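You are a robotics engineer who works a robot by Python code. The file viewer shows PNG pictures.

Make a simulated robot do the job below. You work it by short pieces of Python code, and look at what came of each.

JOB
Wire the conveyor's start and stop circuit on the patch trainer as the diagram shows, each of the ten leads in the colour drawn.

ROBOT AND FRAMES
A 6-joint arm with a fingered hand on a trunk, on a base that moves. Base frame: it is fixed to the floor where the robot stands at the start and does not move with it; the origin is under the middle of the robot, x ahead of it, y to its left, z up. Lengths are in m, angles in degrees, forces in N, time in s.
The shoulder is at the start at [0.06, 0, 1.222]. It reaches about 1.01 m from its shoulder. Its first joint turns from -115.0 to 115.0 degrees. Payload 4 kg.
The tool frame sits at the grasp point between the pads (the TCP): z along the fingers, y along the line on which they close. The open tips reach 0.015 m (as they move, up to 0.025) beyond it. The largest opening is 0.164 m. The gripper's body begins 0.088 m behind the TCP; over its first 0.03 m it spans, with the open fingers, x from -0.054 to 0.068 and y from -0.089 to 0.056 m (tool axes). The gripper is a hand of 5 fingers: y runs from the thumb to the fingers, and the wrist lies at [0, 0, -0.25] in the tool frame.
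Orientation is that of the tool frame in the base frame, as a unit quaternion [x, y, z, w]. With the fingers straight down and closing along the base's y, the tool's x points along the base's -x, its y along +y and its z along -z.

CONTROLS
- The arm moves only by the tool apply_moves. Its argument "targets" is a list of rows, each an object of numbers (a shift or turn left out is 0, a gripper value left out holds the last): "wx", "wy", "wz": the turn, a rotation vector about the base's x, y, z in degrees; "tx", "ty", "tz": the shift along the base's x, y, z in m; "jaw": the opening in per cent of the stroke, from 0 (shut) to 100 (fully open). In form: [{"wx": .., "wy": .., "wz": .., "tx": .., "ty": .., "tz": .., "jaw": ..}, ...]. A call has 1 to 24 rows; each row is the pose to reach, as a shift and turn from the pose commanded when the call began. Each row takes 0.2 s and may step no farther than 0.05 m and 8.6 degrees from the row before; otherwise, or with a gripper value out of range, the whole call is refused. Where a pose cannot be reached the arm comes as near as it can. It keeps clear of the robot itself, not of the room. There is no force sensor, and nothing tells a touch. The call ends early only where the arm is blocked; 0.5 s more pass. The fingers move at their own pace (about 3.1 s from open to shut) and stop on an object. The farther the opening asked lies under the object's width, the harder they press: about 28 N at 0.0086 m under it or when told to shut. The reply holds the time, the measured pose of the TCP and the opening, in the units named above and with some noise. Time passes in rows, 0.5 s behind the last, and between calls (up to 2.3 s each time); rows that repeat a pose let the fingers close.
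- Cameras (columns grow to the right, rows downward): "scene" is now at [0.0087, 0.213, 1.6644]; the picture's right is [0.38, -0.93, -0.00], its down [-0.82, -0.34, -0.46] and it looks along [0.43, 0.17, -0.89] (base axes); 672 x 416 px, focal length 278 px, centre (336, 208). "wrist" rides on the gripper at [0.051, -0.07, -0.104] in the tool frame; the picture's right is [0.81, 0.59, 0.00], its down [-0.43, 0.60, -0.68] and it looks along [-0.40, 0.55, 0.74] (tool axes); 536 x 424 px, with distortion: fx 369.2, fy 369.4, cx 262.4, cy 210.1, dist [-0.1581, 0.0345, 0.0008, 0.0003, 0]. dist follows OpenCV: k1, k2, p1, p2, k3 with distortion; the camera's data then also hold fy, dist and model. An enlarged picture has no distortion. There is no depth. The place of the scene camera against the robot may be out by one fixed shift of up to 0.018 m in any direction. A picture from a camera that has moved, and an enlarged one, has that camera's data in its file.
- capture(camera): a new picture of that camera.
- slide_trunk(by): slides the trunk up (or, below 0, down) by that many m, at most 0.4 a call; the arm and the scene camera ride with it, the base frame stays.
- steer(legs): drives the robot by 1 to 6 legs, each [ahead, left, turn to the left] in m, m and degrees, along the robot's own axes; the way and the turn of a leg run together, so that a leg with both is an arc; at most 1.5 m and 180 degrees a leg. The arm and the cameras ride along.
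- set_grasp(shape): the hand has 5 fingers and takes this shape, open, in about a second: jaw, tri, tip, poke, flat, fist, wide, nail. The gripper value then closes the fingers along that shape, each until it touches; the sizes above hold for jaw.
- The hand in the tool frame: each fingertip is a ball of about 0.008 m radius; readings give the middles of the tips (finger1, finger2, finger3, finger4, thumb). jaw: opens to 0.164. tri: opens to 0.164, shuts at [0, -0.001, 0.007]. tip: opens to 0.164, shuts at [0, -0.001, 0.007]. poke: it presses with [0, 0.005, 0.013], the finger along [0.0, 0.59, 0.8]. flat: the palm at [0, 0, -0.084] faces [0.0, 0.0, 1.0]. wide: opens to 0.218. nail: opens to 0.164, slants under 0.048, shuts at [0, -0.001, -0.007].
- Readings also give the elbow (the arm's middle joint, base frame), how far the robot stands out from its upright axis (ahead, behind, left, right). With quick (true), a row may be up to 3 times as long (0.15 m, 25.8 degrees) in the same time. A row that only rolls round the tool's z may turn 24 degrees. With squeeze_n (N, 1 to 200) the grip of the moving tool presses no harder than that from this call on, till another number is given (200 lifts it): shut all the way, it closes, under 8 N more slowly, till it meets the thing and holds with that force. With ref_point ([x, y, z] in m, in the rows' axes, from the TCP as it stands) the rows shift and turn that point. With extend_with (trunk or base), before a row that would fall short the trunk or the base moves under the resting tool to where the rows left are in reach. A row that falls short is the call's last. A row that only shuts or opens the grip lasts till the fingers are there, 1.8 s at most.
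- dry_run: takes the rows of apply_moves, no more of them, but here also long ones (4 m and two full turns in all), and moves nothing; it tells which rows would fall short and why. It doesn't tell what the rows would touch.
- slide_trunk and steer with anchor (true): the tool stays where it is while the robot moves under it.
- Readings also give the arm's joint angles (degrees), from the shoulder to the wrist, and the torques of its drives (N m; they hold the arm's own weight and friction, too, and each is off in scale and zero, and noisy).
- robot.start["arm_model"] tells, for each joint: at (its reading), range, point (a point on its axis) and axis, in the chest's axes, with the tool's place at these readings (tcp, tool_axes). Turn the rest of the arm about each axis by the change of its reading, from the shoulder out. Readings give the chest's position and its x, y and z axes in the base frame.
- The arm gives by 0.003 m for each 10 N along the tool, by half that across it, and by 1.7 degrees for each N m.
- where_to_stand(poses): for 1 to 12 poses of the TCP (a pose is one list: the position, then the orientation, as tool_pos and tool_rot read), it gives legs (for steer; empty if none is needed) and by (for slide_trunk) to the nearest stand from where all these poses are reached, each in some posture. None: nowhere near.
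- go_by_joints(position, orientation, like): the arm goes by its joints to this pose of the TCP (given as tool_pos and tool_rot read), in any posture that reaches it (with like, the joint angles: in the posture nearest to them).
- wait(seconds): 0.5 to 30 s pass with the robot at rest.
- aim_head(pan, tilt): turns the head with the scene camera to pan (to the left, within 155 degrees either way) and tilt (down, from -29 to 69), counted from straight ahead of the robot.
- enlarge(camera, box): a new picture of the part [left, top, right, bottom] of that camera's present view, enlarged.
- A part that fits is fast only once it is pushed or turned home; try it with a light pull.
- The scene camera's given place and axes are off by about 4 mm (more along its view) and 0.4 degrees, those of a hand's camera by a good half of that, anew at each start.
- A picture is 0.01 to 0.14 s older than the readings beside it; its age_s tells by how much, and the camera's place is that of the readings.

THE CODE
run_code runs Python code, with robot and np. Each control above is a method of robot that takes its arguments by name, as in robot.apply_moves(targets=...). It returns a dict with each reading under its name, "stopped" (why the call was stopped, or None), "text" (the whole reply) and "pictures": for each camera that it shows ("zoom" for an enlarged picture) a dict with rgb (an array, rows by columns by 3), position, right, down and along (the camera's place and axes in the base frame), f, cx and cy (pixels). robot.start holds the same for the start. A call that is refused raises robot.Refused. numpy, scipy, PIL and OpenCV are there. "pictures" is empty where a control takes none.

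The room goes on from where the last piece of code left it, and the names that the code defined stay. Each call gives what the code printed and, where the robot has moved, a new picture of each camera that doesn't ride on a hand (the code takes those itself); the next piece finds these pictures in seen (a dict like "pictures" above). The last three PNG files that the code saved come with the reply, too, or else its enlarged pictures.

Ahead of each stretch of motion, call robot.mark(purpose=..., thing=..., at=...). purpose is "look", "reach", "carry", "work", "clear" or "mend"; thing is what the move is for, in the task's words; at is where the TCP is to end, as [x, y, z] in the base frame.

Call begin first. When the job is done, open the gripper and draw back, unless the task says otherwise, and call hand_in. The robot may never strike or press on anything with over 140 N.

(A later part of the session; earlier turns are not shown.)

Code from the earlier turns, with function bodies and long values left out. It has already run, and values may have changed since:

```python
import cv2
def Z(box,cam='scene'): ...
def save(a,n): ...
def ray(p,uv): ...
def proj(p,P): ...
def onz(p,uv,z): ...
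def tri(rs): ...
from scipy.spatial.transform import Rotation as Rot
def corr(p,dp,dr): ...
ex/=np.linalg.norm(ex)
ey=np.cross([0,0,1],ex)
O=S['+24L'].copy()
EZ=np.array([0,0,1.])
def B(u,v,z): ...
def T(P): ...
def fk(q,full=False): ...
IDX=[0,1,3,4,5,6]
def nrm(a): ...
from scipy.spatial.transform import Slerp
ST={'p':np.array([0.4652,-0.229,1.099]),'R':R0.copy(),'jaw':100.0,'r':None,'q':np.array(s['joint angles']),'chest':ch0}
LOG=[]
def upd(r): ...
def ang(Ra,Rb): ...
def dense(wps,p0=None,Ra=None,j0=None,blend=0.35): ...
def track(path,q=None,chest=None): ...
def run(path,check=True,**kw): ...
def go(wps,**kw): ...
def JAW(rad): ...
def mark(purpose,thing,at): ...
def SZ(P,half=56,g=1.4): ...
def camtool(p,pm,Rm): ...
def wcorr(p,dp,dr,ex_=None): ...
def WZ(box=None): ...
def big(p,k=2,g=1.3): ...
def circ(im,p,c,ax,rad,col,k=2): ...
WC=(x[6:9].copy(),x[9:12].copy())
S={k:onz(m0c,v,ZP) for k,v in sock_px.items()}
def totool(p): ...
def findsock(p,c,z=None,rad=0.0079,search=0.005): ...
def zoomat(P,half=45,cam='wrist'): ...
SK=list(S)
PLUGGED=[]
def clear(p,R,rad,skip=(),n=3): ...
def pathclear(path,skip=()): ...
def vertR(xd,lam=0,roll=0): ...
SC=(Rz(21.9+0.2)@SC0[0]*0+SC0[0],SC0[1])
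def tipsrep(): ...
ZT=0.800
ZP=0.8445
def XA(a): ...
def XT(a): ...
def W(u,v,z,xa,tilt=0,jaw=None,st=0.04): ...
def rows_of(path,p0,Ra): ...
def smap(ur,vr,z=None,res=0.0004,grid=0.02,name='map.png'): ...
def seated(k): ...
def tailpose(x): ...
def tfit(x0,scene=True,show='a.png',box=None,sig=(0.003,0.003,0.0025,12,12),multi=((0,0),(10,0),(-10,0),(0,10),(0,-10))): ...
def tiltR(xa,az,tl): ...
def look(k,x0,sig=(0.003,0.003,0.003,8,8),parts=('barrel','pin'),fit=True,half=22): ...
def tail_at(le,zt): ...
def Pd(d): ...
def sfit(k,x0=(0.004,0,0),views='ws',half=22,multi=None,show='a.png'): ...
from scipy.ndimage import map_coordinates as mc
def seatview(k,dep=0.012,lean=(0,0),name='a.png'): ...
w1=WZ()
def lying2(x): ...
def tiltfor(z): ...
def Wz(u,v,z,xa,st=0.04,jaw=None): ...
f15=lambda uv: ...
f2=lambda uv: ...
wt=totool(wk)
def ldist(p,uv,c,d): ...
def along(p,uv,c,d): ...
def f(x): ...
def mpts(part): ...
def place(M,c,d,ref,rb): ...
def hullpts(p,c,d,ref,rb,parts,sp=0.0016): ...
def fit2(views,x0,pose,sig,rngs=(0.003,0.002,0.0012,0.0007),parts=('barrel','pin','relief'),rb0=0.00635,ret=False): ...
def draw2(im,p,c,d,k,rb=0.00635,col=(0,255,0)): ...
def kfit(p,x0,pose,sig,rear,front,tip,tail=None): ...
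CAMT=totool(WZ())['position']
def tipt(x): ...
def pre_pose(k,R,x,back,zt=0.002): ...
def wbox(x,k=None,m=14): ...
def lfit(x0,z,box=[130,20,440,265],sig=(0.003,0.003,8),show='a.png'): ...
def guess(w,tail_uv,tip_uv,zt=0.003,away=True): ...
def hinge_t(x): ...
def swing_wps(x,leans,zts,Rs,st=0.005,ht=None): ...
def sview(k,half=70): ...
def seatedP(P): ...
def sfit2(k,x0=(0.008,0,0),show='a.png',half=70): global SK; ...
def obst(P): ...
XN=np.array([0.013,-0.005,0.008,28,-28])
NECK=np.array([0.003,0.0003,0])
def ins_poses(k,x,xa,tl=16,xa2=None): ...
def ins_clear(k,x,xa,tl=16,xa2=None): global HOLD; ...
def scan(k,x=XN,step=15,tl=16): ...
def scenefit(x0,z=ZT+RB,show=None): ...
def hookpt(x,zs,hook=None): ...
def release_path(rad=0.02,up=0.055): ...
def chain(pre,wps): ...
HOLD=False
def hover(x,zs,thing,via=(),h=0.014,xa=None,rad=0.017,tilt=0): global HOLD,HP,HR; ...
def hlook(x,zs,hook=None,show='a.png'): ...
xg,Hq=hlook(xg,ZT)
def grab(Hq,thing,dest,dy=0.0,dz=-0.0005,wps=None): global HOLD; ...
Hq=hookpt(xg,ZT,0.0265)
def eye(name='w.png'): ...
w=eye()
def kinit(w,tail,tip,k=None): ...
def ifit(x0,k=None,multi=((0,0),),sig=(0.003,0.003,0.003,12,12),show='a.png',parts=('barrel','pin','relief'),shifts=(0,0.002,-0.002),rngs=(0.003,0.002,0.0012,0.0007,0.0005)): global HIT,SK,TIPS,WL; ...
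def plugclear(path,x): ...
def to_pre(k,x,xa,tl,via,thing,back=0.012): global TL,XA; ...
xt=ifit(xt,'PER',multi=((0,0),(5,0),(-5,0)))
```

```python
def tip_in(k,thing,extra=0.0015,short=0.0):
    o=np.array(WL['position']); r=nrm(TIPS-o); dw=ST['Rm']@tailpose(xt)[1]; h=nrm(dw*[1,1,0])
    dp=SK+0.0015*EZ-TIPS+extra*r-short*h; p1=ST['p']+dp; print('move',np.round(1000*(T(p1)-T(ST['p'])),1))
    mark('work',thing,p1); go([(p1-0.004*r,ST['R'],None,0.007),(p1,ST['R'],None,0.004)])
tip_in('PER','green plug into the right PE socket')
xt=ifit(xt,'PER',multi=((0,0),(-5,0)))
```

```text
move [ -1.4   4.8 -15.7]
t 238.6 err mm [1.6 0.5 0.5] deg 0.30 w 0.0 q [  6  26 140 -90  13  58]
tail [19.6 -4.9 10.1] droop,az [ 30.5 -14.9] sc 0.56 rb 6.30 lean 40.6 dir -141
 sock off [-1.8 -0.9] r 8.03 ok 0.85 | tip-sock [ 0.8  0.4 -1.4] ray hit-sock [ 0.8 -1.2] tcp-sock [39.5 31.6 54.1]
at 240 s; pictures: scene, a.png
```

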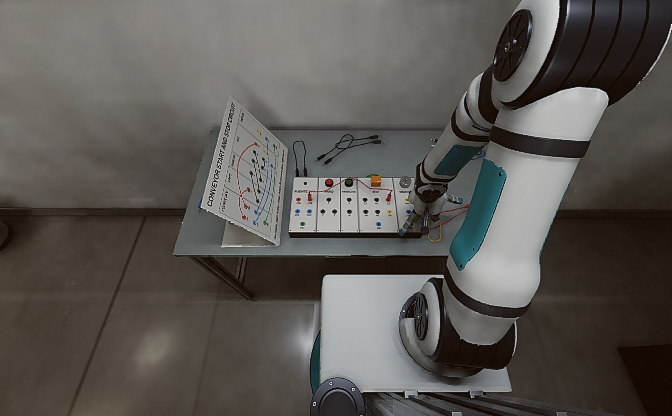

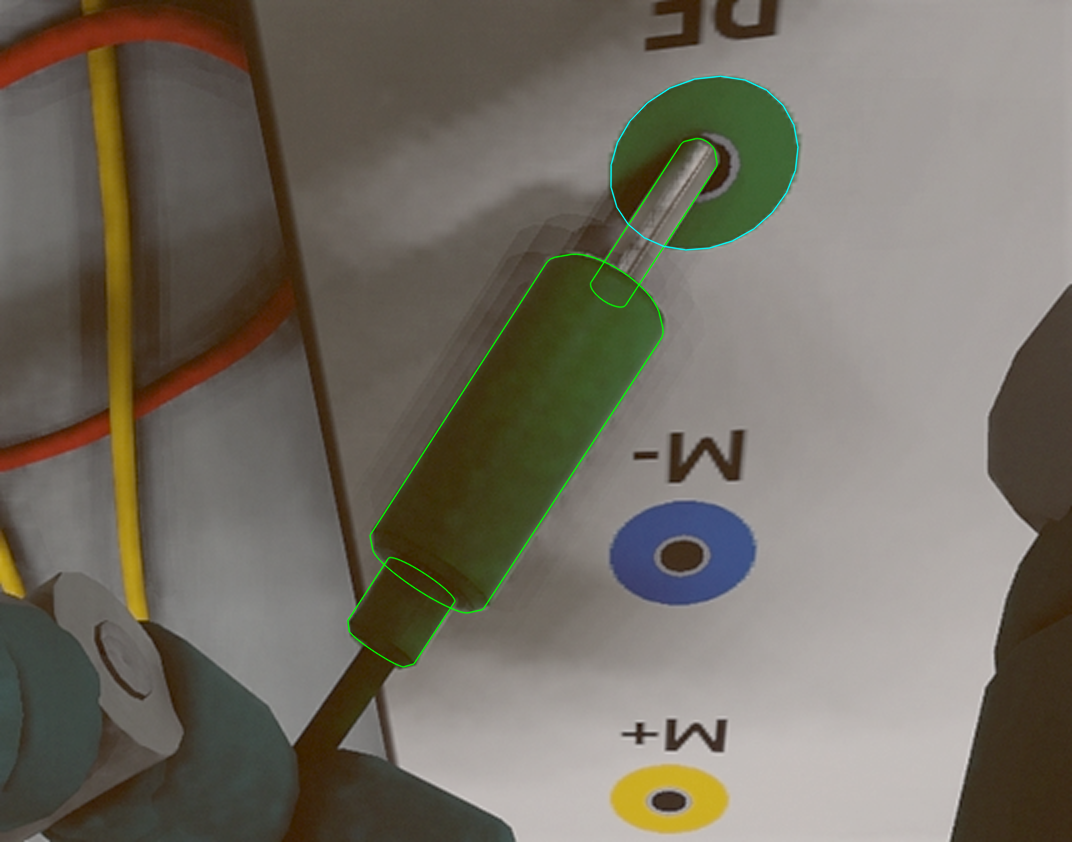

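```python
rs=[robot.capture(camera='wrist') for i in range(10)]
print([k for k in rs[0].keys()]); print(np.round(1000*np.array([T(r['tool_pos']) for r in rs]),1) if 'tool_pos' in rs[0] else 'no pose')
print(np.round(1000*np.array([T(r['pictures']['wrist']['position']) for r in rs]),1)); print([r.get('clock') for r in rs])
```

```text
['stopped', 'text', 'taken', 'pictures']
no pose
[[ 360.2 -160.2  973.3]
 [ 360.2 -160.2  973.3]
 [ 360.2 -160.2  973.3]
 [ 360.2 -160.2  973.3]
 [ 360.2 -160.2  973.3]
 [ 360.2 -160.2  973.3]
 [ 360.2 -160.2  973.3]
 [ 360.2 -160.2  973.3]
 [ 360.2 -160.2  973.3]
 [ 360.2 -160.2  973.3]]
[None, None, None, None, None, None, None, None, None, None]
at 242 s; pictures: none, as the robot has not moved
```

```python
w=totool(WZ()); print(1000*w['position'],1000*CAMT); print(w['right'],w['down'],w['along'])
print(1000*wt['position'],wt['right'],wt['down'],wt['along'])
for nm,ww in(('w1',w1),): print(ww['position'])
# forward kinematics from joint angles versus the pose reading
for l in LOG[-8:]:
    q=np.array(l['joint angles']); p,R=fk(q); c=np.array(l['chest position']); Rc=np.array(l['chest axes']).T
    print(np.round(1000*(T(c+Rc@p)-T(l['tool_pos'])),1),np.round(1000*T(c),1),l['tool_pos'])
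```

```text
[  51.3185  -72.8648 -103.8489] [  47.9163  -72.3075 -101.6722]
[ 0.8119  0.5839 -0.0014] [-0.4286  0.5941 -0.6807] [-0.3966  0.5532  0.7326]
[  47.9163  -72.3075 -101.6722] [ 0.8116  0.5842 -0.0009] [-0.4276  0.5931 -0.6824] [-0.398   0.5542  0.7311]
[0.5868 0.2119 1.041 ]
[0.8 0.3 0.3] [ 305.3 -494.5 1219.5] [0.5687, 0.4479, 0.8818]
[ 0.4 -0.9  0.4] [ 304.4 -494.7 1218.9] [0.57, 0.448, 0.8791]
[ 1.2 -0.7 -0.2] [ 304.5 -495.2 1218.6] [0.5678, 0.4463, 0.9391]
[1.5 0.1 0.7] [ 305.2 -492.8 1218.6] [0.8706, 0.3222, 0.8171]
[ 0.8 -1.5  0.4] [ 305.2 -493.  1218.7] [0.878, 0.3214, 0.8042]
[-0.3  0.6  0.6] [ 305.3 -493.1 1218.6] [0.8521, 0.2923, 0.9154]
[-0.5 -1.6  1.2] [ 305.1 -494.8 1219.5] [0.6422, 0.0769, 0.916]
[-0.5 -1.4  0.3] [ 305.1 -494.6 1219.4] [0.6473, 0.0793, 0.8986]
at 242 s; pictures: none, as the robot has not moved
```

```python
CS=[np.array([0.0499,-0.07305,-0.1051])]*3+[w['position'].copy(),wt['position'].copy()]
CA=[np.c_[w['right'],w['down'],w['along']],np.c_[wt['right'],wt['down'],wt['along']]]
CAMT=np.mean(CS,0); CAMR=Rot.from_matrix(CA).mean().as_matrix(); print(CAMT)
RAW=[]
def fixcam(p):
    q=dict(p); q['position']=ST['pm']+ST['Rm']@CAMT; q['right'],q['down'],q['along']=(ST['Rm']@CAMR).T; return q
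def WZ(box=None):
    p=robot.capture(camera='wrist')['pictures']['wrist'] if box is None else Z(box,'wrist')
    return fixcam(p)
def WP(P,half=45): return fixcam(zoomat(P,half))
def refine():
    """average the pose reading with the one implied by the wrist camera's place"""
    if ST.get('refined') is ST['r']: return
    p=wcorr(robot.capture(camera='wrist')['pictures']['wrist'],*WC); RAW.append(camtool(p,ST['pm'],ST['Rm'])['position'])
    Rc=np.c_[p['right'],p['down'],p['along']]@CAMR.T; ST['Rm']=Rot.from_matrix([ST['Rm'],Rc]).mean().as_matrix()
    ST['pm']=(ST['pm']+p['position']-ST['Rm']@CAMT)/2; ST['refined']=ST['r']
def run(path,check=True,**kw):
    if check:
        qs,mx,mg=track(path)
        if qs is None or mg<1 or mx>40: raise RuntimeError('path bad %s %s'%(mx,mg))
    nch=int(np.ceil(len(path)/24)); sz=int(np.ceil(len(path)/nch))
    for i in range(0,len(path),sz):
        ch=path[i:i+sz]; r=robot.apply_moves(targets=rows_of(ch,ST['p'],ST['R']),**kw); upd(r)
        ST['p'],ST['R'],ST['jaw']=ch[-1][0].copy(),ch[-1][1].copy(),ch[-1][2]
        e=ST['pm']-ST['p']
        if r['stopped'] or np.linalg.norm(e)>0.012 or ang(ST['Rm'],ST['R'])>4:
            print(r['text']); raise RuntimeError('stopped: %s'%r['stopped'])
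    refine(); e=ST['pm']-ST['p']
    print('t',r['clock'],'err mm',np.round(1000*np.array([e@ex,e@ey,e[2]]),1),'deg %.2f'%ang(ST['Rm'],ST['R']),'w',r['gripper_width'],'q',np.round(ST['q'][IDX]).astype(int))
    return r
refine(); xt=ifit(xt,'PER',multi=((0,0),(-5,0)))
```

```text
[ 0.0498 -0.0729 -0.1042]
tail [17.9 -2.9 10.7] droop,az [ 28.8 -16.6] sc 0.55 rb 6.34 lean 42.4 dir -138
 sock off [-1.2 -0.3] r 8.07 ok 0.83 | tip-sock [ 0.3  0.2 -0.6] ray hit-sock [ 0.3 -1. ] tcp-sock [38.2 30.7 53.7]
at 242 s; pictures: a.png
```

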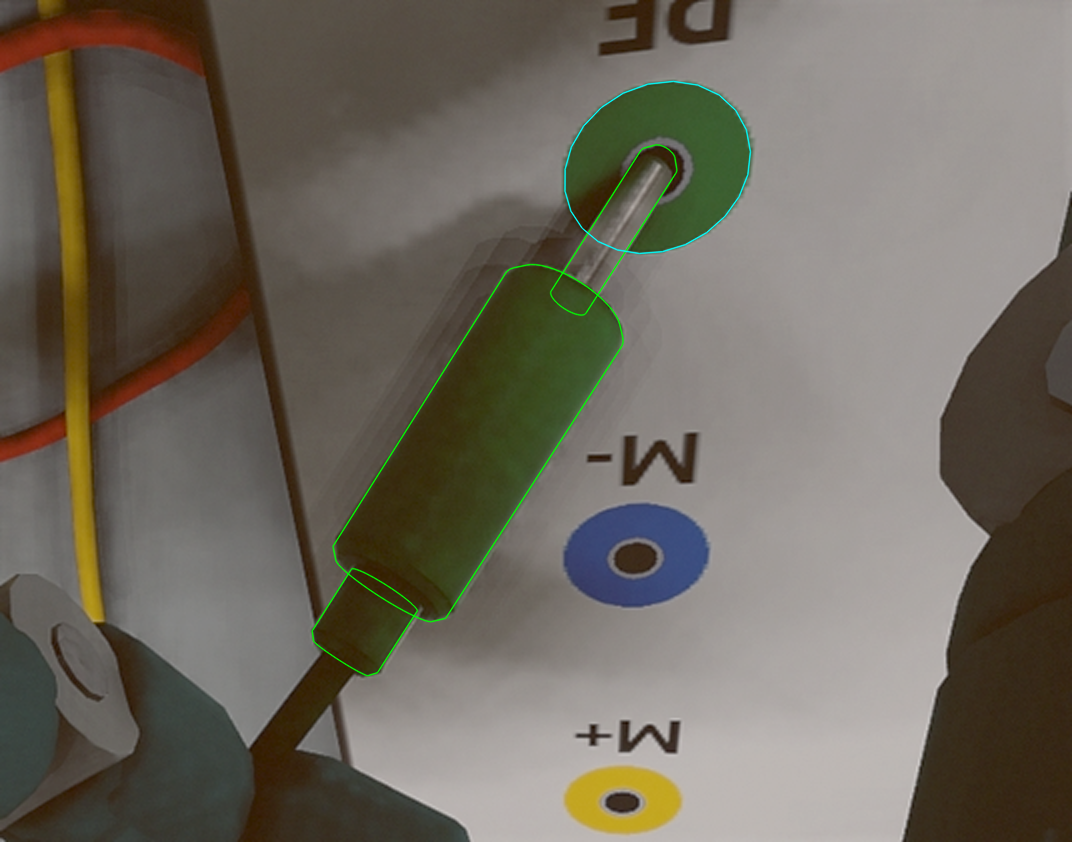

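```python
def swing(k,end=-2,tl_end=7):
    global xt
    le0=np.degrees(np.arccos(-(ST['Rm']@tailpose(xt)[1])[2])); f=np.linspace(0,1,6)[1:]
    wps=swing_wps(xt,le0+(end-le0)*f,-0.0007-0.0058*f**1.2,[tiltR(XA,TAZ,TL+(tl_end-TL)*a) for a in f],st=0.005)
    print([np.round(1000*(T(w[0])-T(ST['p'])),1).tolist() for w in wps])
    go(wps)
TAZ=-16.4
swing('PER')
xs=sfit2('PER')
```

```text
[[-3.7, -3.2, 2.6], [-7.6, -6.6, 4.0], [-11.8, -10.4, 4.3], [-16.2, -14.3, 3.4], [-20.8, -18.4, 1.4]]
t 243.4 err mm [ 2.1 -0.1 -0.2] deg 0.40 w 0.0 q [  9  25 137 -21  13 -14]
depth 3.7 lean [-2.3  2.5] sc 1.34 r 8.07 ok 0.54 | rear-sock [ 1.8 -2.  42.2] tcp-sock [18.2 12.6 54.8] neck in tool [21.8 -6.9  6.2]
at 243 s; pictures: scene, a.png
```

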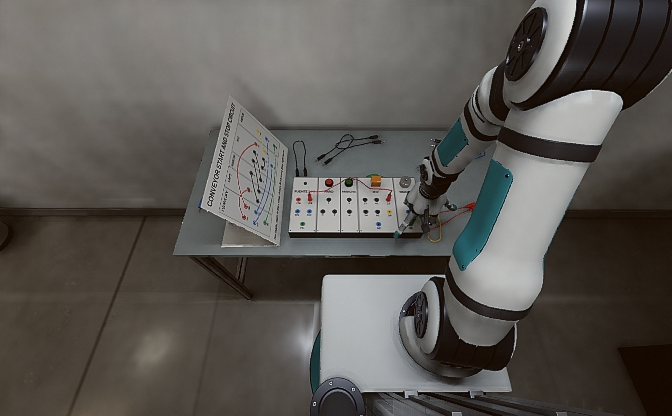

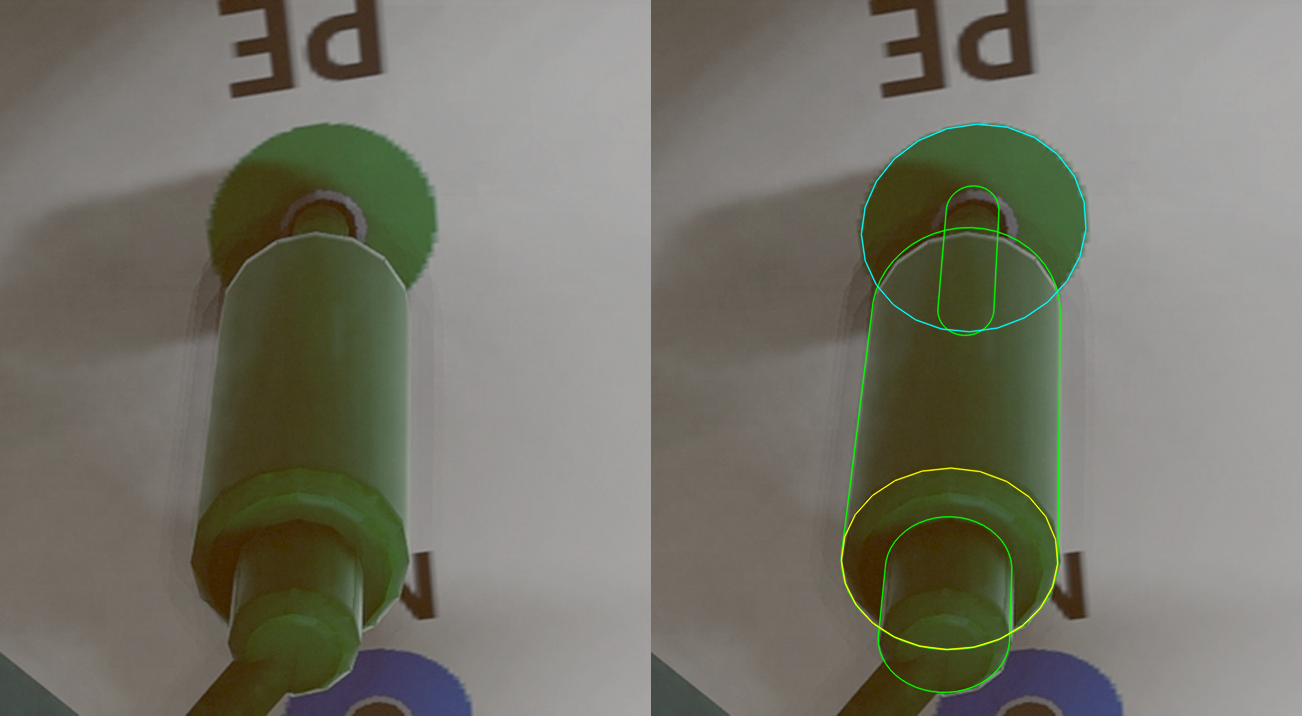

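```python
def to_neck(k,xs,thing,xa2=None,rad=0.017):
    global HOLD
    Rv=vertR(XT(XA if xa2 is None else xa2)); off=ST['p']-ST['pm']; off[2]=0; zr=0.046-xs[0]
    Pn=SK+off+(zr+0.005)*EZ-Rv@NECK; p0=ST['p'].copy(); R0=ST['R'].copy(); dv=(Pn-p0)*[1,1,0]; L=np.linalg.norm(dv); h=dv/L; sl=Slerp([0,1],Rot.from_matrix([R0,Rv]))
    def at(rem,dz,f,j): return (Pn-min(rem,L)*h+dz*EZ,sl(f).as_matrix(),j)
    dz0=p0[2]-Pn[2]; path=[]
    if L>0.016: path.append(at((L+0.013)/2,(dz0+0.002)/2,0.2,0))
    path+=[at(0.013,0.002,0.4,0),at(0.0115,0.001,0.55,JAW(rad)),at(0.010,0.0005,0.7,JAW(rad)),at(0.005,0,0.85,JAW(rad)),at(0,0,1,JAW(rad))]
    mark('reach',thing,Pn); run(path); HOLD=False
to_neck('PER',xs,'green plug in the right PE socket, by its neck')
xs=sfit2('PER')
```

```text
t 245.1 err mm [ 4.2 -0.1 -0.2] deg 0.31 w 0.0189 q [ 10  27 136   0  18 -35]
depth 3.7 lean [3.5 6.2] sc 1.34 r 8.11 ok 0.47 | rear-sock [-2.7 -4.9 41.9] tcp-sock [ 4.   1.7 47.1] neck in tool [ 9.3 -3.5  1.4]
at 245 s; pictures: scene, a.png
```

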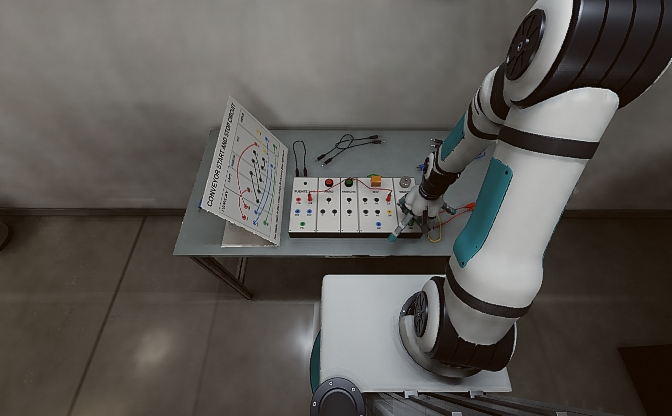

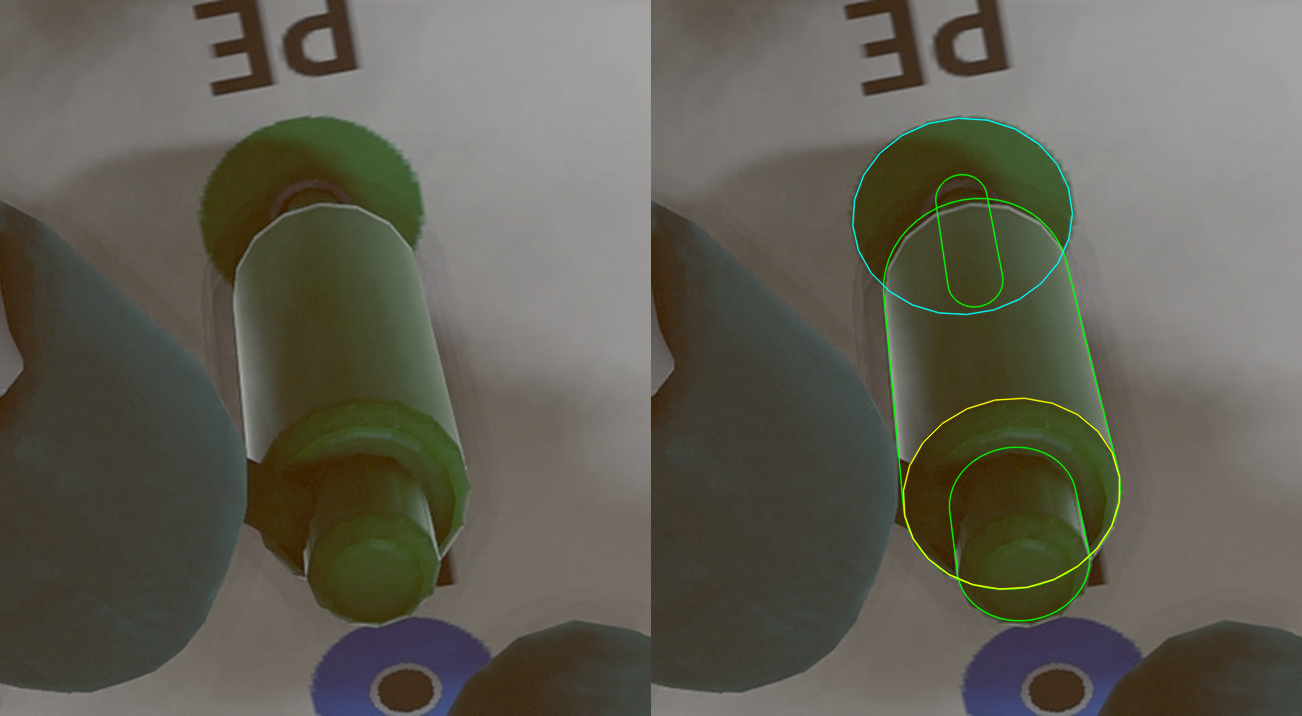

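```python
go([(ST['p']+ST['Rm']@np.array([0.009,-0.003,0.001]),ST['R'],None,0.005)])
xs=sfit2('PER')
```

```text
t 245.9 err mm [ 3.1 -0.9 -0.9] deg 0.38 w 0.0188 q [  9  26 137   0  16 -34]
depth 9.7 lean [ 3.4 -8.9] sc 1.19 r 8.14 ok 0.51 | rear-sock [-2.3  6.1 35.8] tcp-sock [-3.2 -5.9 45.4] neck in tool [-5.8 11.1  5.9]
at 246 s; pictures: scene, a.png
```

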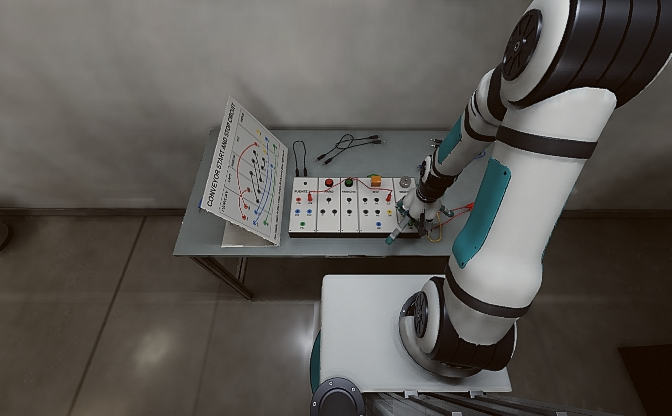

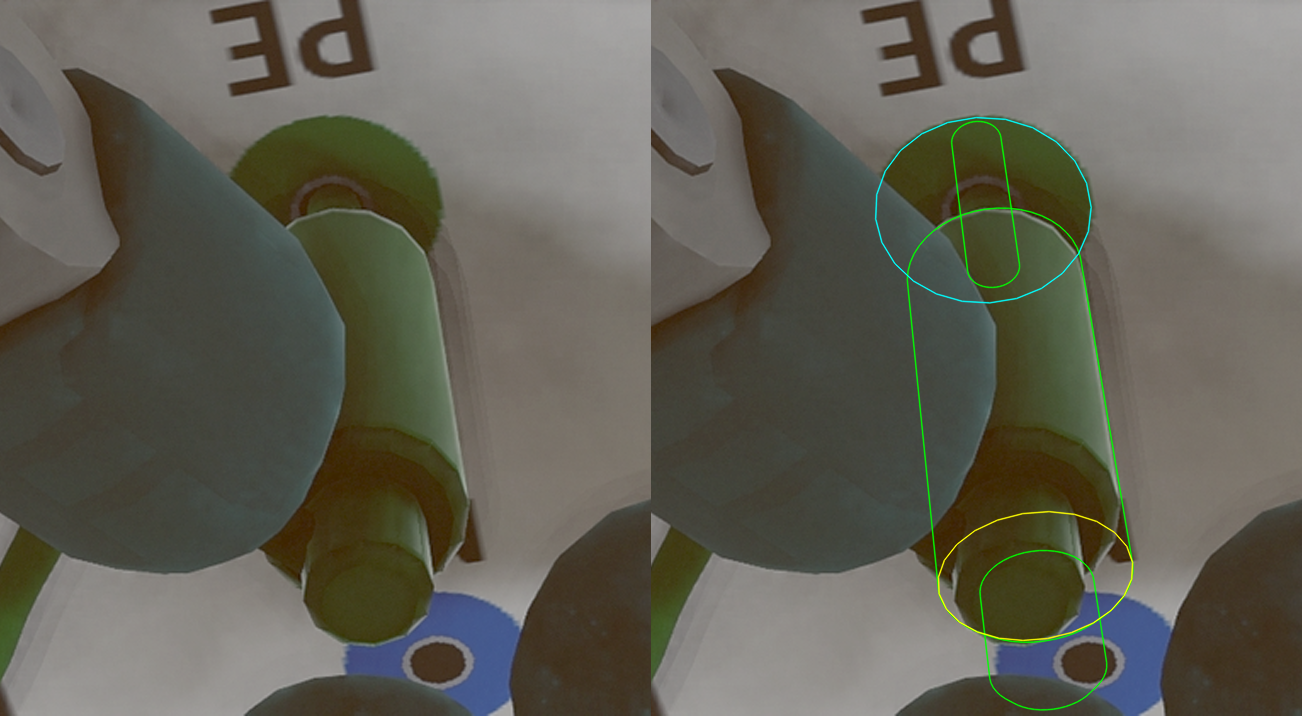

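```python
def sfit2(k,x0=None,show='a.png',half=70,dr=(0.003,0.0171),span=10):
    global SK
    w,P,rad,ok=sview(k,half); SK=P; pose=seatedP(P); im=cv2.GaussianBlur(np.sqrt(w['rgb'].astype(np.float32)),(0,0),1.0); rb=0.00635
    a_=w['rgb'].astype(float); teal=(a_[...,2]>a_[...,0]*1.08)&(np.abs(a_[...,1]-a_[...,2])<0.14*a_[...,2])&(a_[...,1]>a_[...,0]*1.1)
    teal=cv2.dilate(cv2.morphologyEx(teal.astype(np.uint8),cv2.MORPH_OPEN,np.ones((9,9))),np.ones((9,9))).astype(float)
    an=np.radians(np.linspace(-60,60,13)); ts=np.linspace(-0.013,0.013,8)
    def pts(x):
        c,d=pose(x); vw=nrm(c-w['position']); n=nrm(np.cross(d,vw)); m=np.cross(n,d); m=-m*np.sign(m@vw); q=np.cos(an)[:,None]*m+np.sin(an)[:,None]*n
        A=np.r_[c+0.0146*d+rb*q,c-0.0144*d+rb*q,c-0.0221*d+0.0037*q[2:-2],c-0.0228*d-0.0033*q[3:-3],c+ts[:,None]*d+rb*n,c+ts[:,None]*d-rb*n]
        N=np.r_[q+d,q+d,q[2:-2]+d,-q[3:-3]-d,np.tile(n,(8,1)),np.tile(-n,(8,1))]
        return proj(w,A+0.00025*N),proj(w,A-0.00025*N)
    def score(x):
        a,b=pts(x); uv=np.r_[a,b]; v=np.stack([mc(im[...,i],[uv[:,1],uv[:,0]],order=1,mode='nearest') for i in range(3)],1); n=len(a)
        s_=np.sqrt(np.minimum(np.linalg.norm(v[:n]-v[n:],axis=1),2.5)); t=mc(teal,[b[:,1],b[:,0]],order=0,mode='nearest')
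        return np.where(t>0,0.7,s_).mean()
    c0=(0,0) if x0 is None else x0[1:]
    G=[(score([dp,a,b]),dp,a,b) for dp in np.arange(dr[0],dr[1],0.001) for a in c0[0]+np.arange(-span,span+.1,1.25) for b in c0[1]+np.arange(-span,span+.1,1.25)]
    G.sort(reverse=True); best=None
    from scipy.optimize import minimize
    for g in G[:6]:
        y0=np.array([g[1]*1000,g[2],g[3]]); so=minimize(lambda y:-score([y[0]/1000,y[1],y[2]]),y0,method='Nelder-Mead',options=dict(initial_simplex=y0+np.r_[np.zeros((1,3)),0.6*np.eye(3)],xatol=0.05,fatol=1e-3))
        if best is None or so.fun<best.fun: best=so
    x=best.x*[0.001,1,1]; c,d=pose(x); o=big(w,1.5,1.8); o0=o.copy(); draw2(o,w,c,d,1.5); circ(o,w,c-0.0144*d,d,rb,(255,255,0),1.5); circ(o,w,P,EZ,0.008,(0,255,255),1.5)
    if show: save(np.hstack([o0[:,100:-100],o[:,100:-100]]),show)
    globals()['NK']=ST['Rm'].T@(c-0.019*d-ST['pm']); globals()['REAR']=c-0.0153*d-P
    print('depth %.1f'%(x[0]*1000),'lean',np.round(x[1:],1),'sc %.2f'%-best.fun,'r %.2f ok %.2f'%(rad*1000,ok),'| rear-sock',np.round(1000*(T(c-0.0153*d)-T(P)),1),'tcp-sock',np.round(1000*(T(ST['pm'])-T(P)),1),'neck in tool',np.round(1000*NK,1))
    return x
xs=sfit2('PER',show=None)
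p0=ST['p'].copy(); R0=ST['R'].copy(); off=ST['p']-ST['pm']; off[2]=0
Pu=SK+off-R0@NECK; Pu[2]=p0[2]-0.001
mark('work','green plug into the right PE socket',Pu-0.012*EZ)
run([(p0,R0,0)]+dense([(Pu,R0,0,0.003)],p0=p0,Ra=R0,j0=0),squeeze_n=15); HOLD=True; tipsrep()
xs=sfit2('PER')
```

```text
depth 2.9 lean [3.7 6.4] sc 1.15 r 8.15 ok 0.51 | rear-sock [-3.  -5.1 42.7] tcp-sock [-3.2 -5.9 45.4] neck in tool [-0.2  0.3 -1. ]
t 248.2 err mm [2.4 0.4 0.4] deg 0.31 w 0.0006 q [ 10  27 136   0  17 -35]
tips r [104.3   8.9  10.  105.8   7.9] az [ -17.9   49.5  125.6 -161.9  -93.6] z [ 0.5 -8.6 -5.9 -1.4 -8.3] tcp [ 0.3647 -0.0852  0.8901] tq [-0.64, -21.47, -0.02, -3.93]
depth 1.8 lean [-1.9  3.3] sc 0.93 r 8.11 ok 0.67 | rear-sock [ 1.5 -2.7 44.1] tcp-sock [ 1.8  1.4 45.6] neck in tool [ 2.  -3.8 -2.2]
at 248 s; pictures: scene, a.png
```

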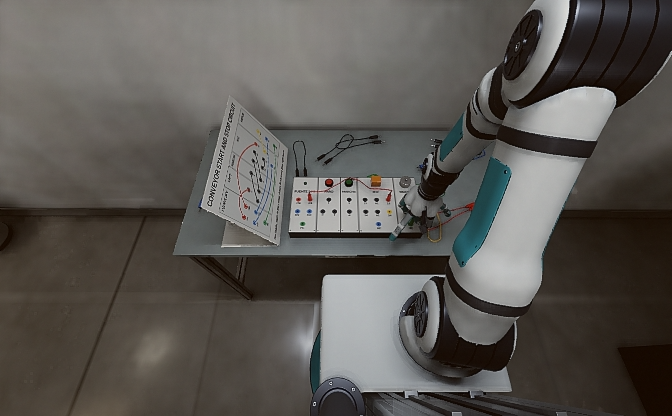

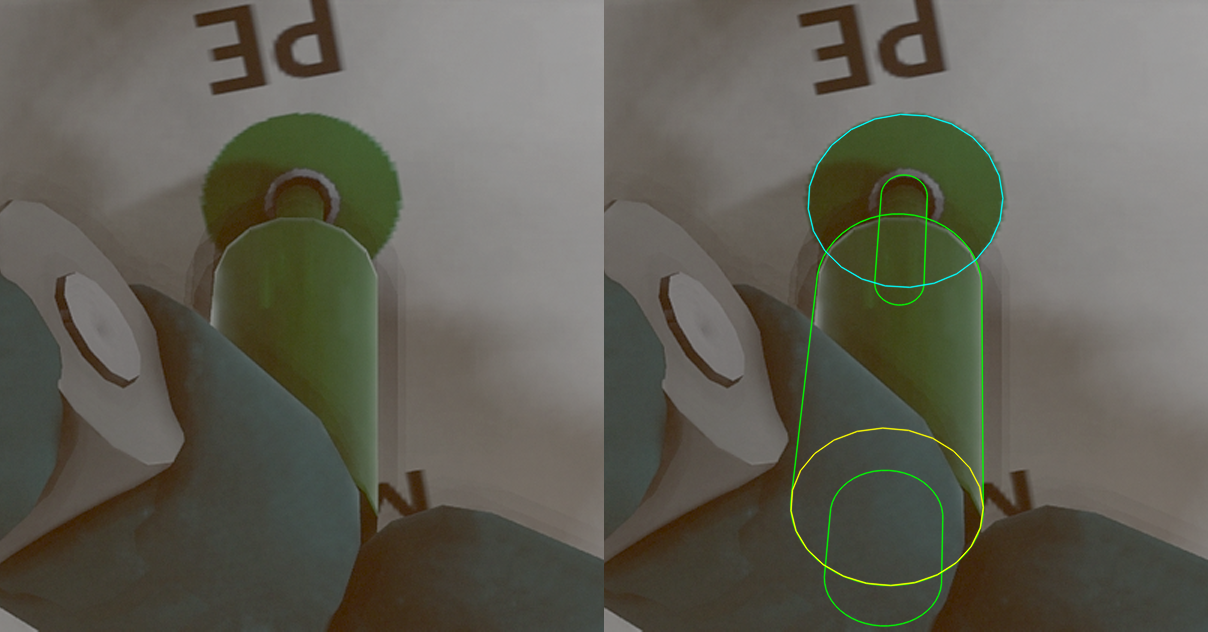

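```python
def circum():
    t=ST['tips'][[1,2,4]]; A=2*(t[1:,:2]-t[0,:2]); b=(t[1:,:2]**2).sum(1)-(t[0,:2]**2).sum(); c=np.linalg.solve(A,b)
    return np.r_[c,0],np.linalg.norm(t[0,:2]-c),t[:,2].mean()
def centre_err():
    c,r,z=circum(); e=(ST['pm']+ST['Rm']@c-SK)*[1,1,0]; print('cup',np.round(1000*c[:2],1),'r %.1f z %.1f'%(1000*r,1000*z),'off socket',np.round(1000*T(O+e)[:2],1),'height %.1f'%(1000*(ST['pm'][2]-ZP))); return e
e=centre_err()
p0=ST['p'].copy(); go([(p0-e-0.002*EZ,ST['R'],0,0.003),(p0-e-0.011*EZ,ST['R'],0,0.003)]); tipsrep()
xs=sfit2('PER',dr=(0.006,0.0171),span=5); e=centre_err()
```

```text
cup [-0.7  0.9] r 8.8 z -7.6 off socket [2.1 2.5] height 45.6
t 249.8 err mm [2.7 0.1 3.1] deg 0.48 w 0.0014 q [ 10  28 136   0  16 -34]
tips r [95.2  8.9  9.5 98.5  7.9] az [ -18.7   49.5  127.7 -162.2  -93.6] z [ 4.8 -8.6 -7.1  3.8 -8.3] tcp [ 0.3628 -0.088   0.8819] tq [-0.98, -16.84, -0.05, -1.58]
depth 13.9 lean [-1.7 -0.7] sc 1.00 r 8.12 ok 0.60 | rear-sock [ 1.   0.4 32. ] tcp-sock [ 0.5 -1.7 37.4] neck in tool [-1.5  1.6  1.7]
cup [-0.4  0.8] r 8.7 z -8.0 off socket [ 0.5 -0.8] height 37.4
at 250 s; pictures: scene, a.png
```

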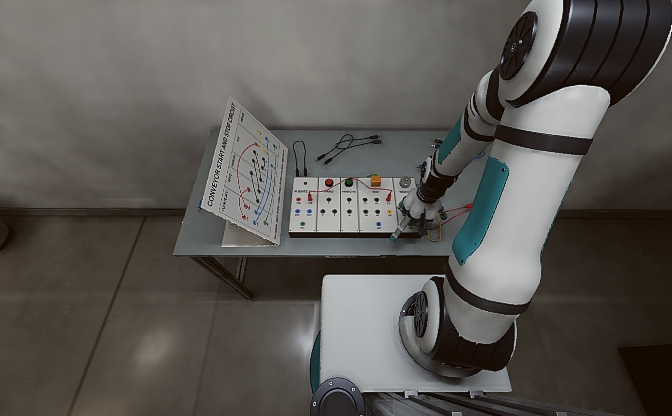

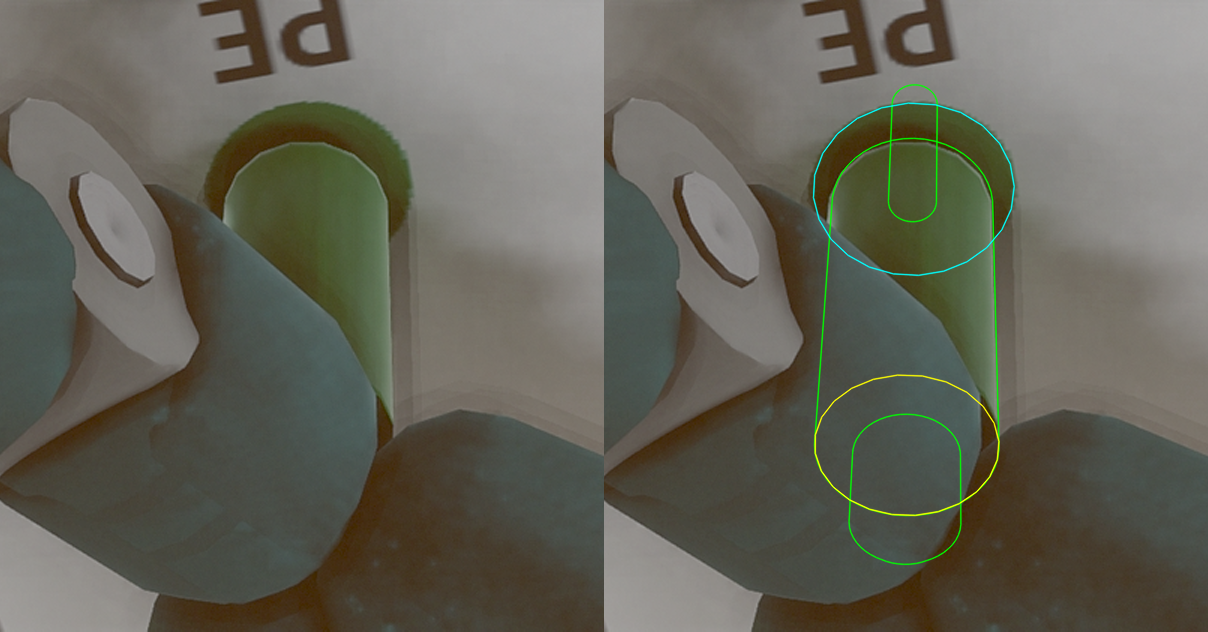

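```python
go([(ST['p']-0.5*e-0.0055*EZ,ST['R'],0,0.003)]); tipsrep()
xs=sfit2('PER',dr=(0.011,0.0171),span=4); e=centre_err()
m=smap((0.1,0.6),(0.08,0.38),z=ZT+0.004,res=0.0005)
```

```text
t 250.4 err mm [ 2.2 -0.2  5.5] deg 0.45 w 0.0017 q [ 10  29 135   0  15 -34]
tips r [95.2  8.9  9.5 98.5  8.1] az [ -18.7   49.5  127.7 -162.2  -95.6] z [ 4.8 -8.6 -7.1  3.8 -8.5] tcp [ 0.3621 -0.0879  0.8788] tq [-1.04, -14.96, -0.28, -2.21]
depth 15.8 lean [-2.7 -2.7] sc 0.85 r 8.18 ok 0.51 | rear-sock [ 1.6  1.5 30.1] tcp-sock [ 0.3 -0.8 34.3] neck in tool [-2.4  1.6  0.5]
cup [-0.4  0.6] r 8.7 z -8.1 off socket [ 0.3 -0. ] height 34.3
at 250 s; pictures: scene, a.png, map.png
```

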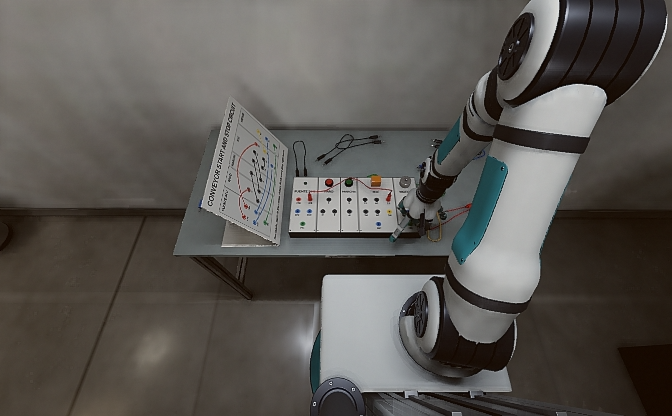

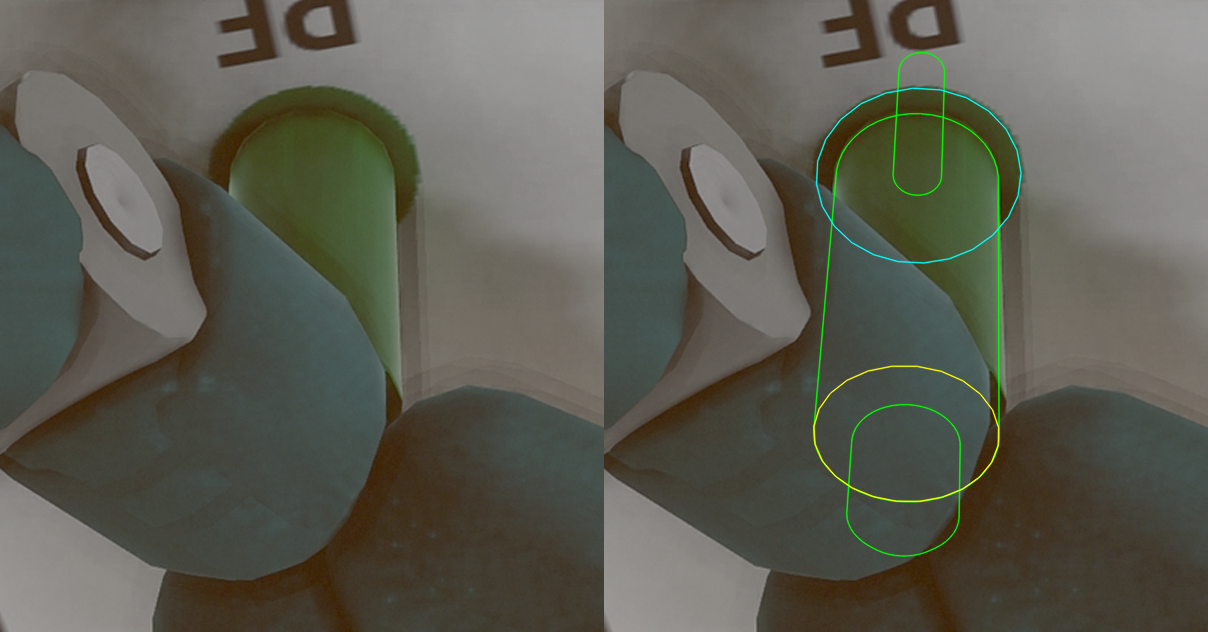

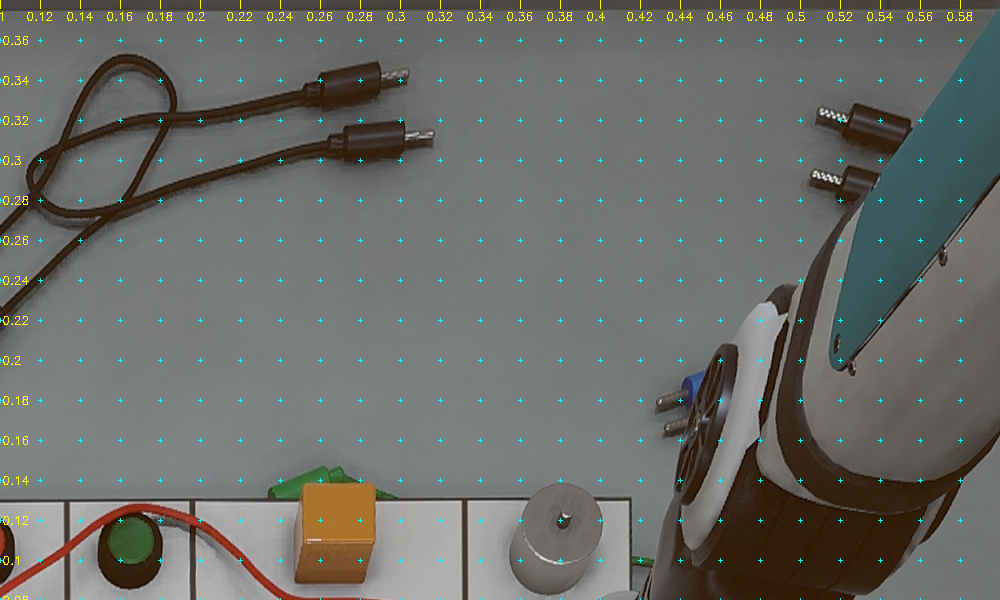

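```python
PLUGGED.append('PER')
pre=release_path(); p0=pre[-1][0]; HOLD=False
mark('clear','green plug in the right PE socket',p0+0.06*EZ)
run(chain(pre,[(p0+0.02*EZ,ST['R'],None,0.012),(p0+0.06*EZ+0.02*ex,vertR(XT(185)),None,0.025)]))
w=eye()
m=smap((0.2,0.6),(-0.19,0.2),z=ZP,res=0.0005)
```

```text
t 253.1 err mm [ 0.4  0.6 -1.4] deg 0.12 w 0.023 q [ 12  18 137   0  25 -17]
at 253 s; pictures: scene, w.png, map.png
```

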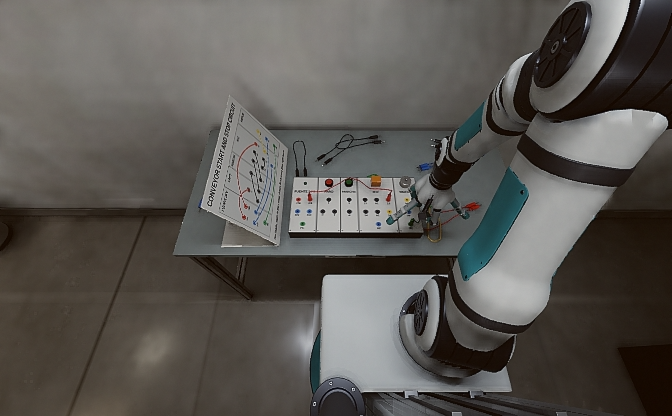

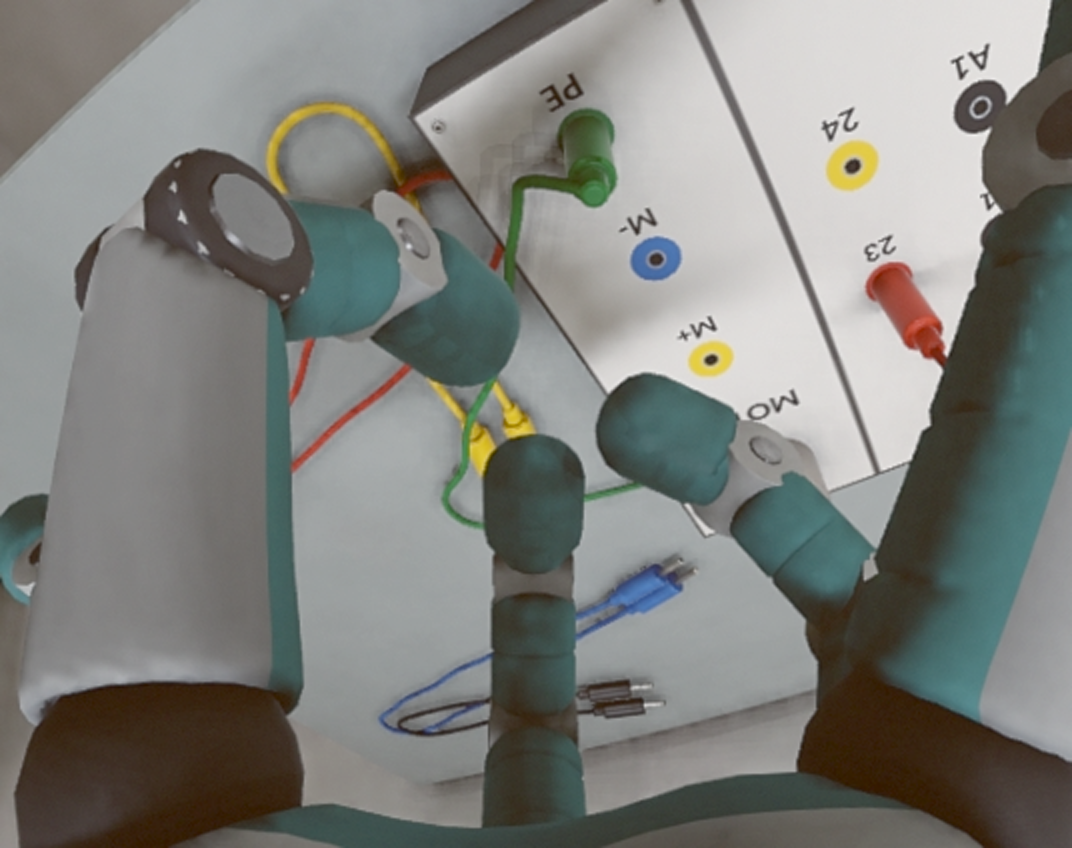

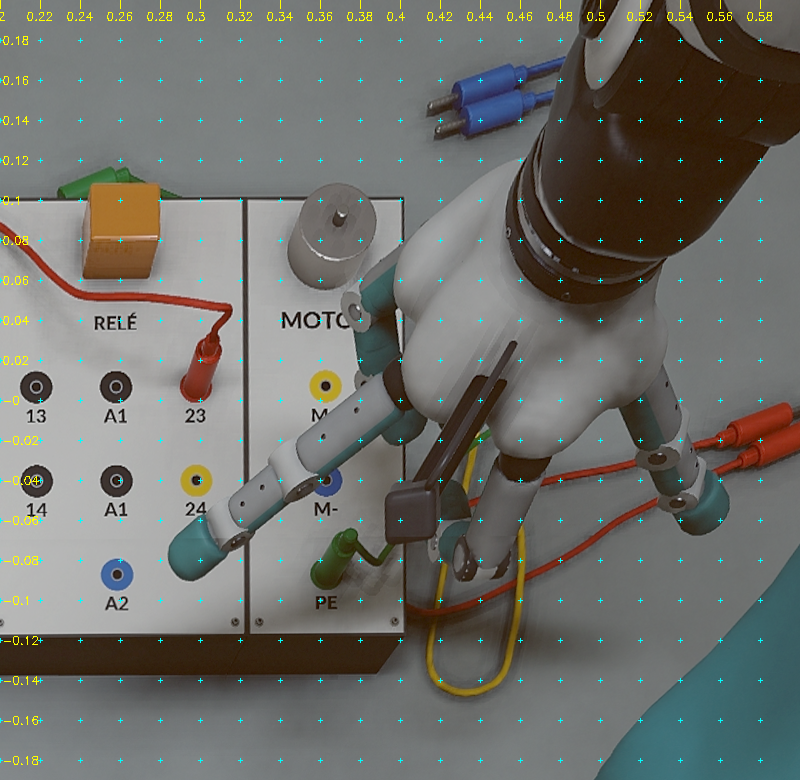

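```python
wA=WZ(); sA=SZ(B(0.39,-0.07,ZP+0.02),14)
P,rs=tri([ray(wA,f2((518,183))),(corr(robot.capture(camera='scene')['pictures']['scene'],*SC)['position'],nrm(B(0.388,-0.081,ZP)-sA['position']))]); print('node1',T(P),rs)
for uv in((518,183),(514,230),(510,280),(487,390),(468,430),(447,495)): print(uv,[np.round(T(onz(wA,f2(uv),z)),3) for z in(ZT+0.003,ZP,ZP+0.02)])
Pk=B(0.402,-0.066,ZP+0.004); Rk=vertR(XT(48)); print(clear(Pk,Rk,0.019,skip=('box',)))
path=dense([(B(0.392,-0.078,0.94),vertR(XT(120)),None,0.04),(Pk+0.06*EZ,vertR(XT(56)),None,0.04),(Pk+0.035*EZ,Rk,None,0.02)]); print(len(path),pathclear(path),track(path)[1:])
```

```text
node1 [ 0.3796 -0.0947  0.8712] [np.float64(0.0003941253965106541), np.float64(0.00039412539651063303)]
(518, 183) [array([ 0.397, -0.068,  0.803]), array([ 0.387, -0.084,  0.844]), array([ 0.382, -0.092,  0.864])]
(514, 230) [array([ 0.408, -0.053,  0.803]), array([ 0.396, -0.072,  0.844]), array([ 0.39 , -0.081,  0.864])]
(510, 280) [array([ 0.42 , -0.035,  0.803]), array([ 0.406, -0.057,  0.844]), array([ 0.399, -0.068,  0.864])]
(487, 390) [array([0.458, 0.007, 0.803]), array([ 0.437, -0.022,  0.844]), array([ 0.427, -0.036,  0.864])]
(468, 430) [array([0.479, 0.023, 0.803]), array([ 0.454, -0.009,  0.844]), array([ 0.443, -0.024,  0.864])]
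(447, 495) [array([0.513, 0.055, 0.803]), array([0.483, 0.018, 0.844]), array([ 0.468, -0.   ,  0.864])]
[(0.0253, 'plug PER', 'f198'), (0.0335, 'bench', 'tip54'), (0.0533, 'plug 23', 'f270')]
18 [((0.024, 'box', 'tip270'), 17), ((0.029, 'plug PER', 'tip270'), 13)] (np.float64(7.588755427672766), np.float64(10.92092730547796))
at 253 s; pictures: 661_zoom.png
```

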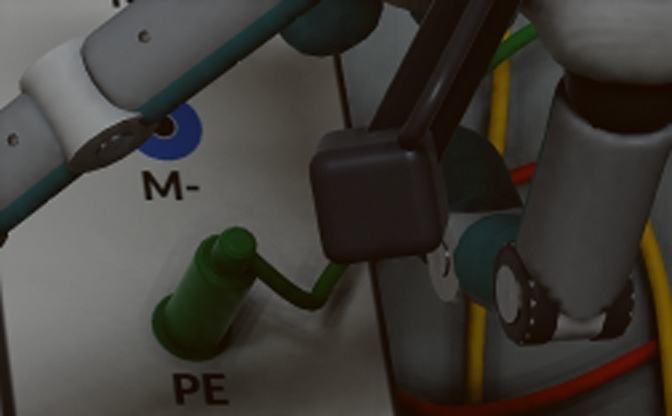

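```python
mark('reach','green lead, cord next to the PE plug',Pk)
run(path); wB=WZ(); save(big(wB,2,1.6),'w.png')
```

```text
t 257.2 err mm [ 2.8 -1.4 -2.5] deg 0.41 w 0.023 q [ 15  31 130   0  19 118]
at 257 s; pictures: scene, w.png
```

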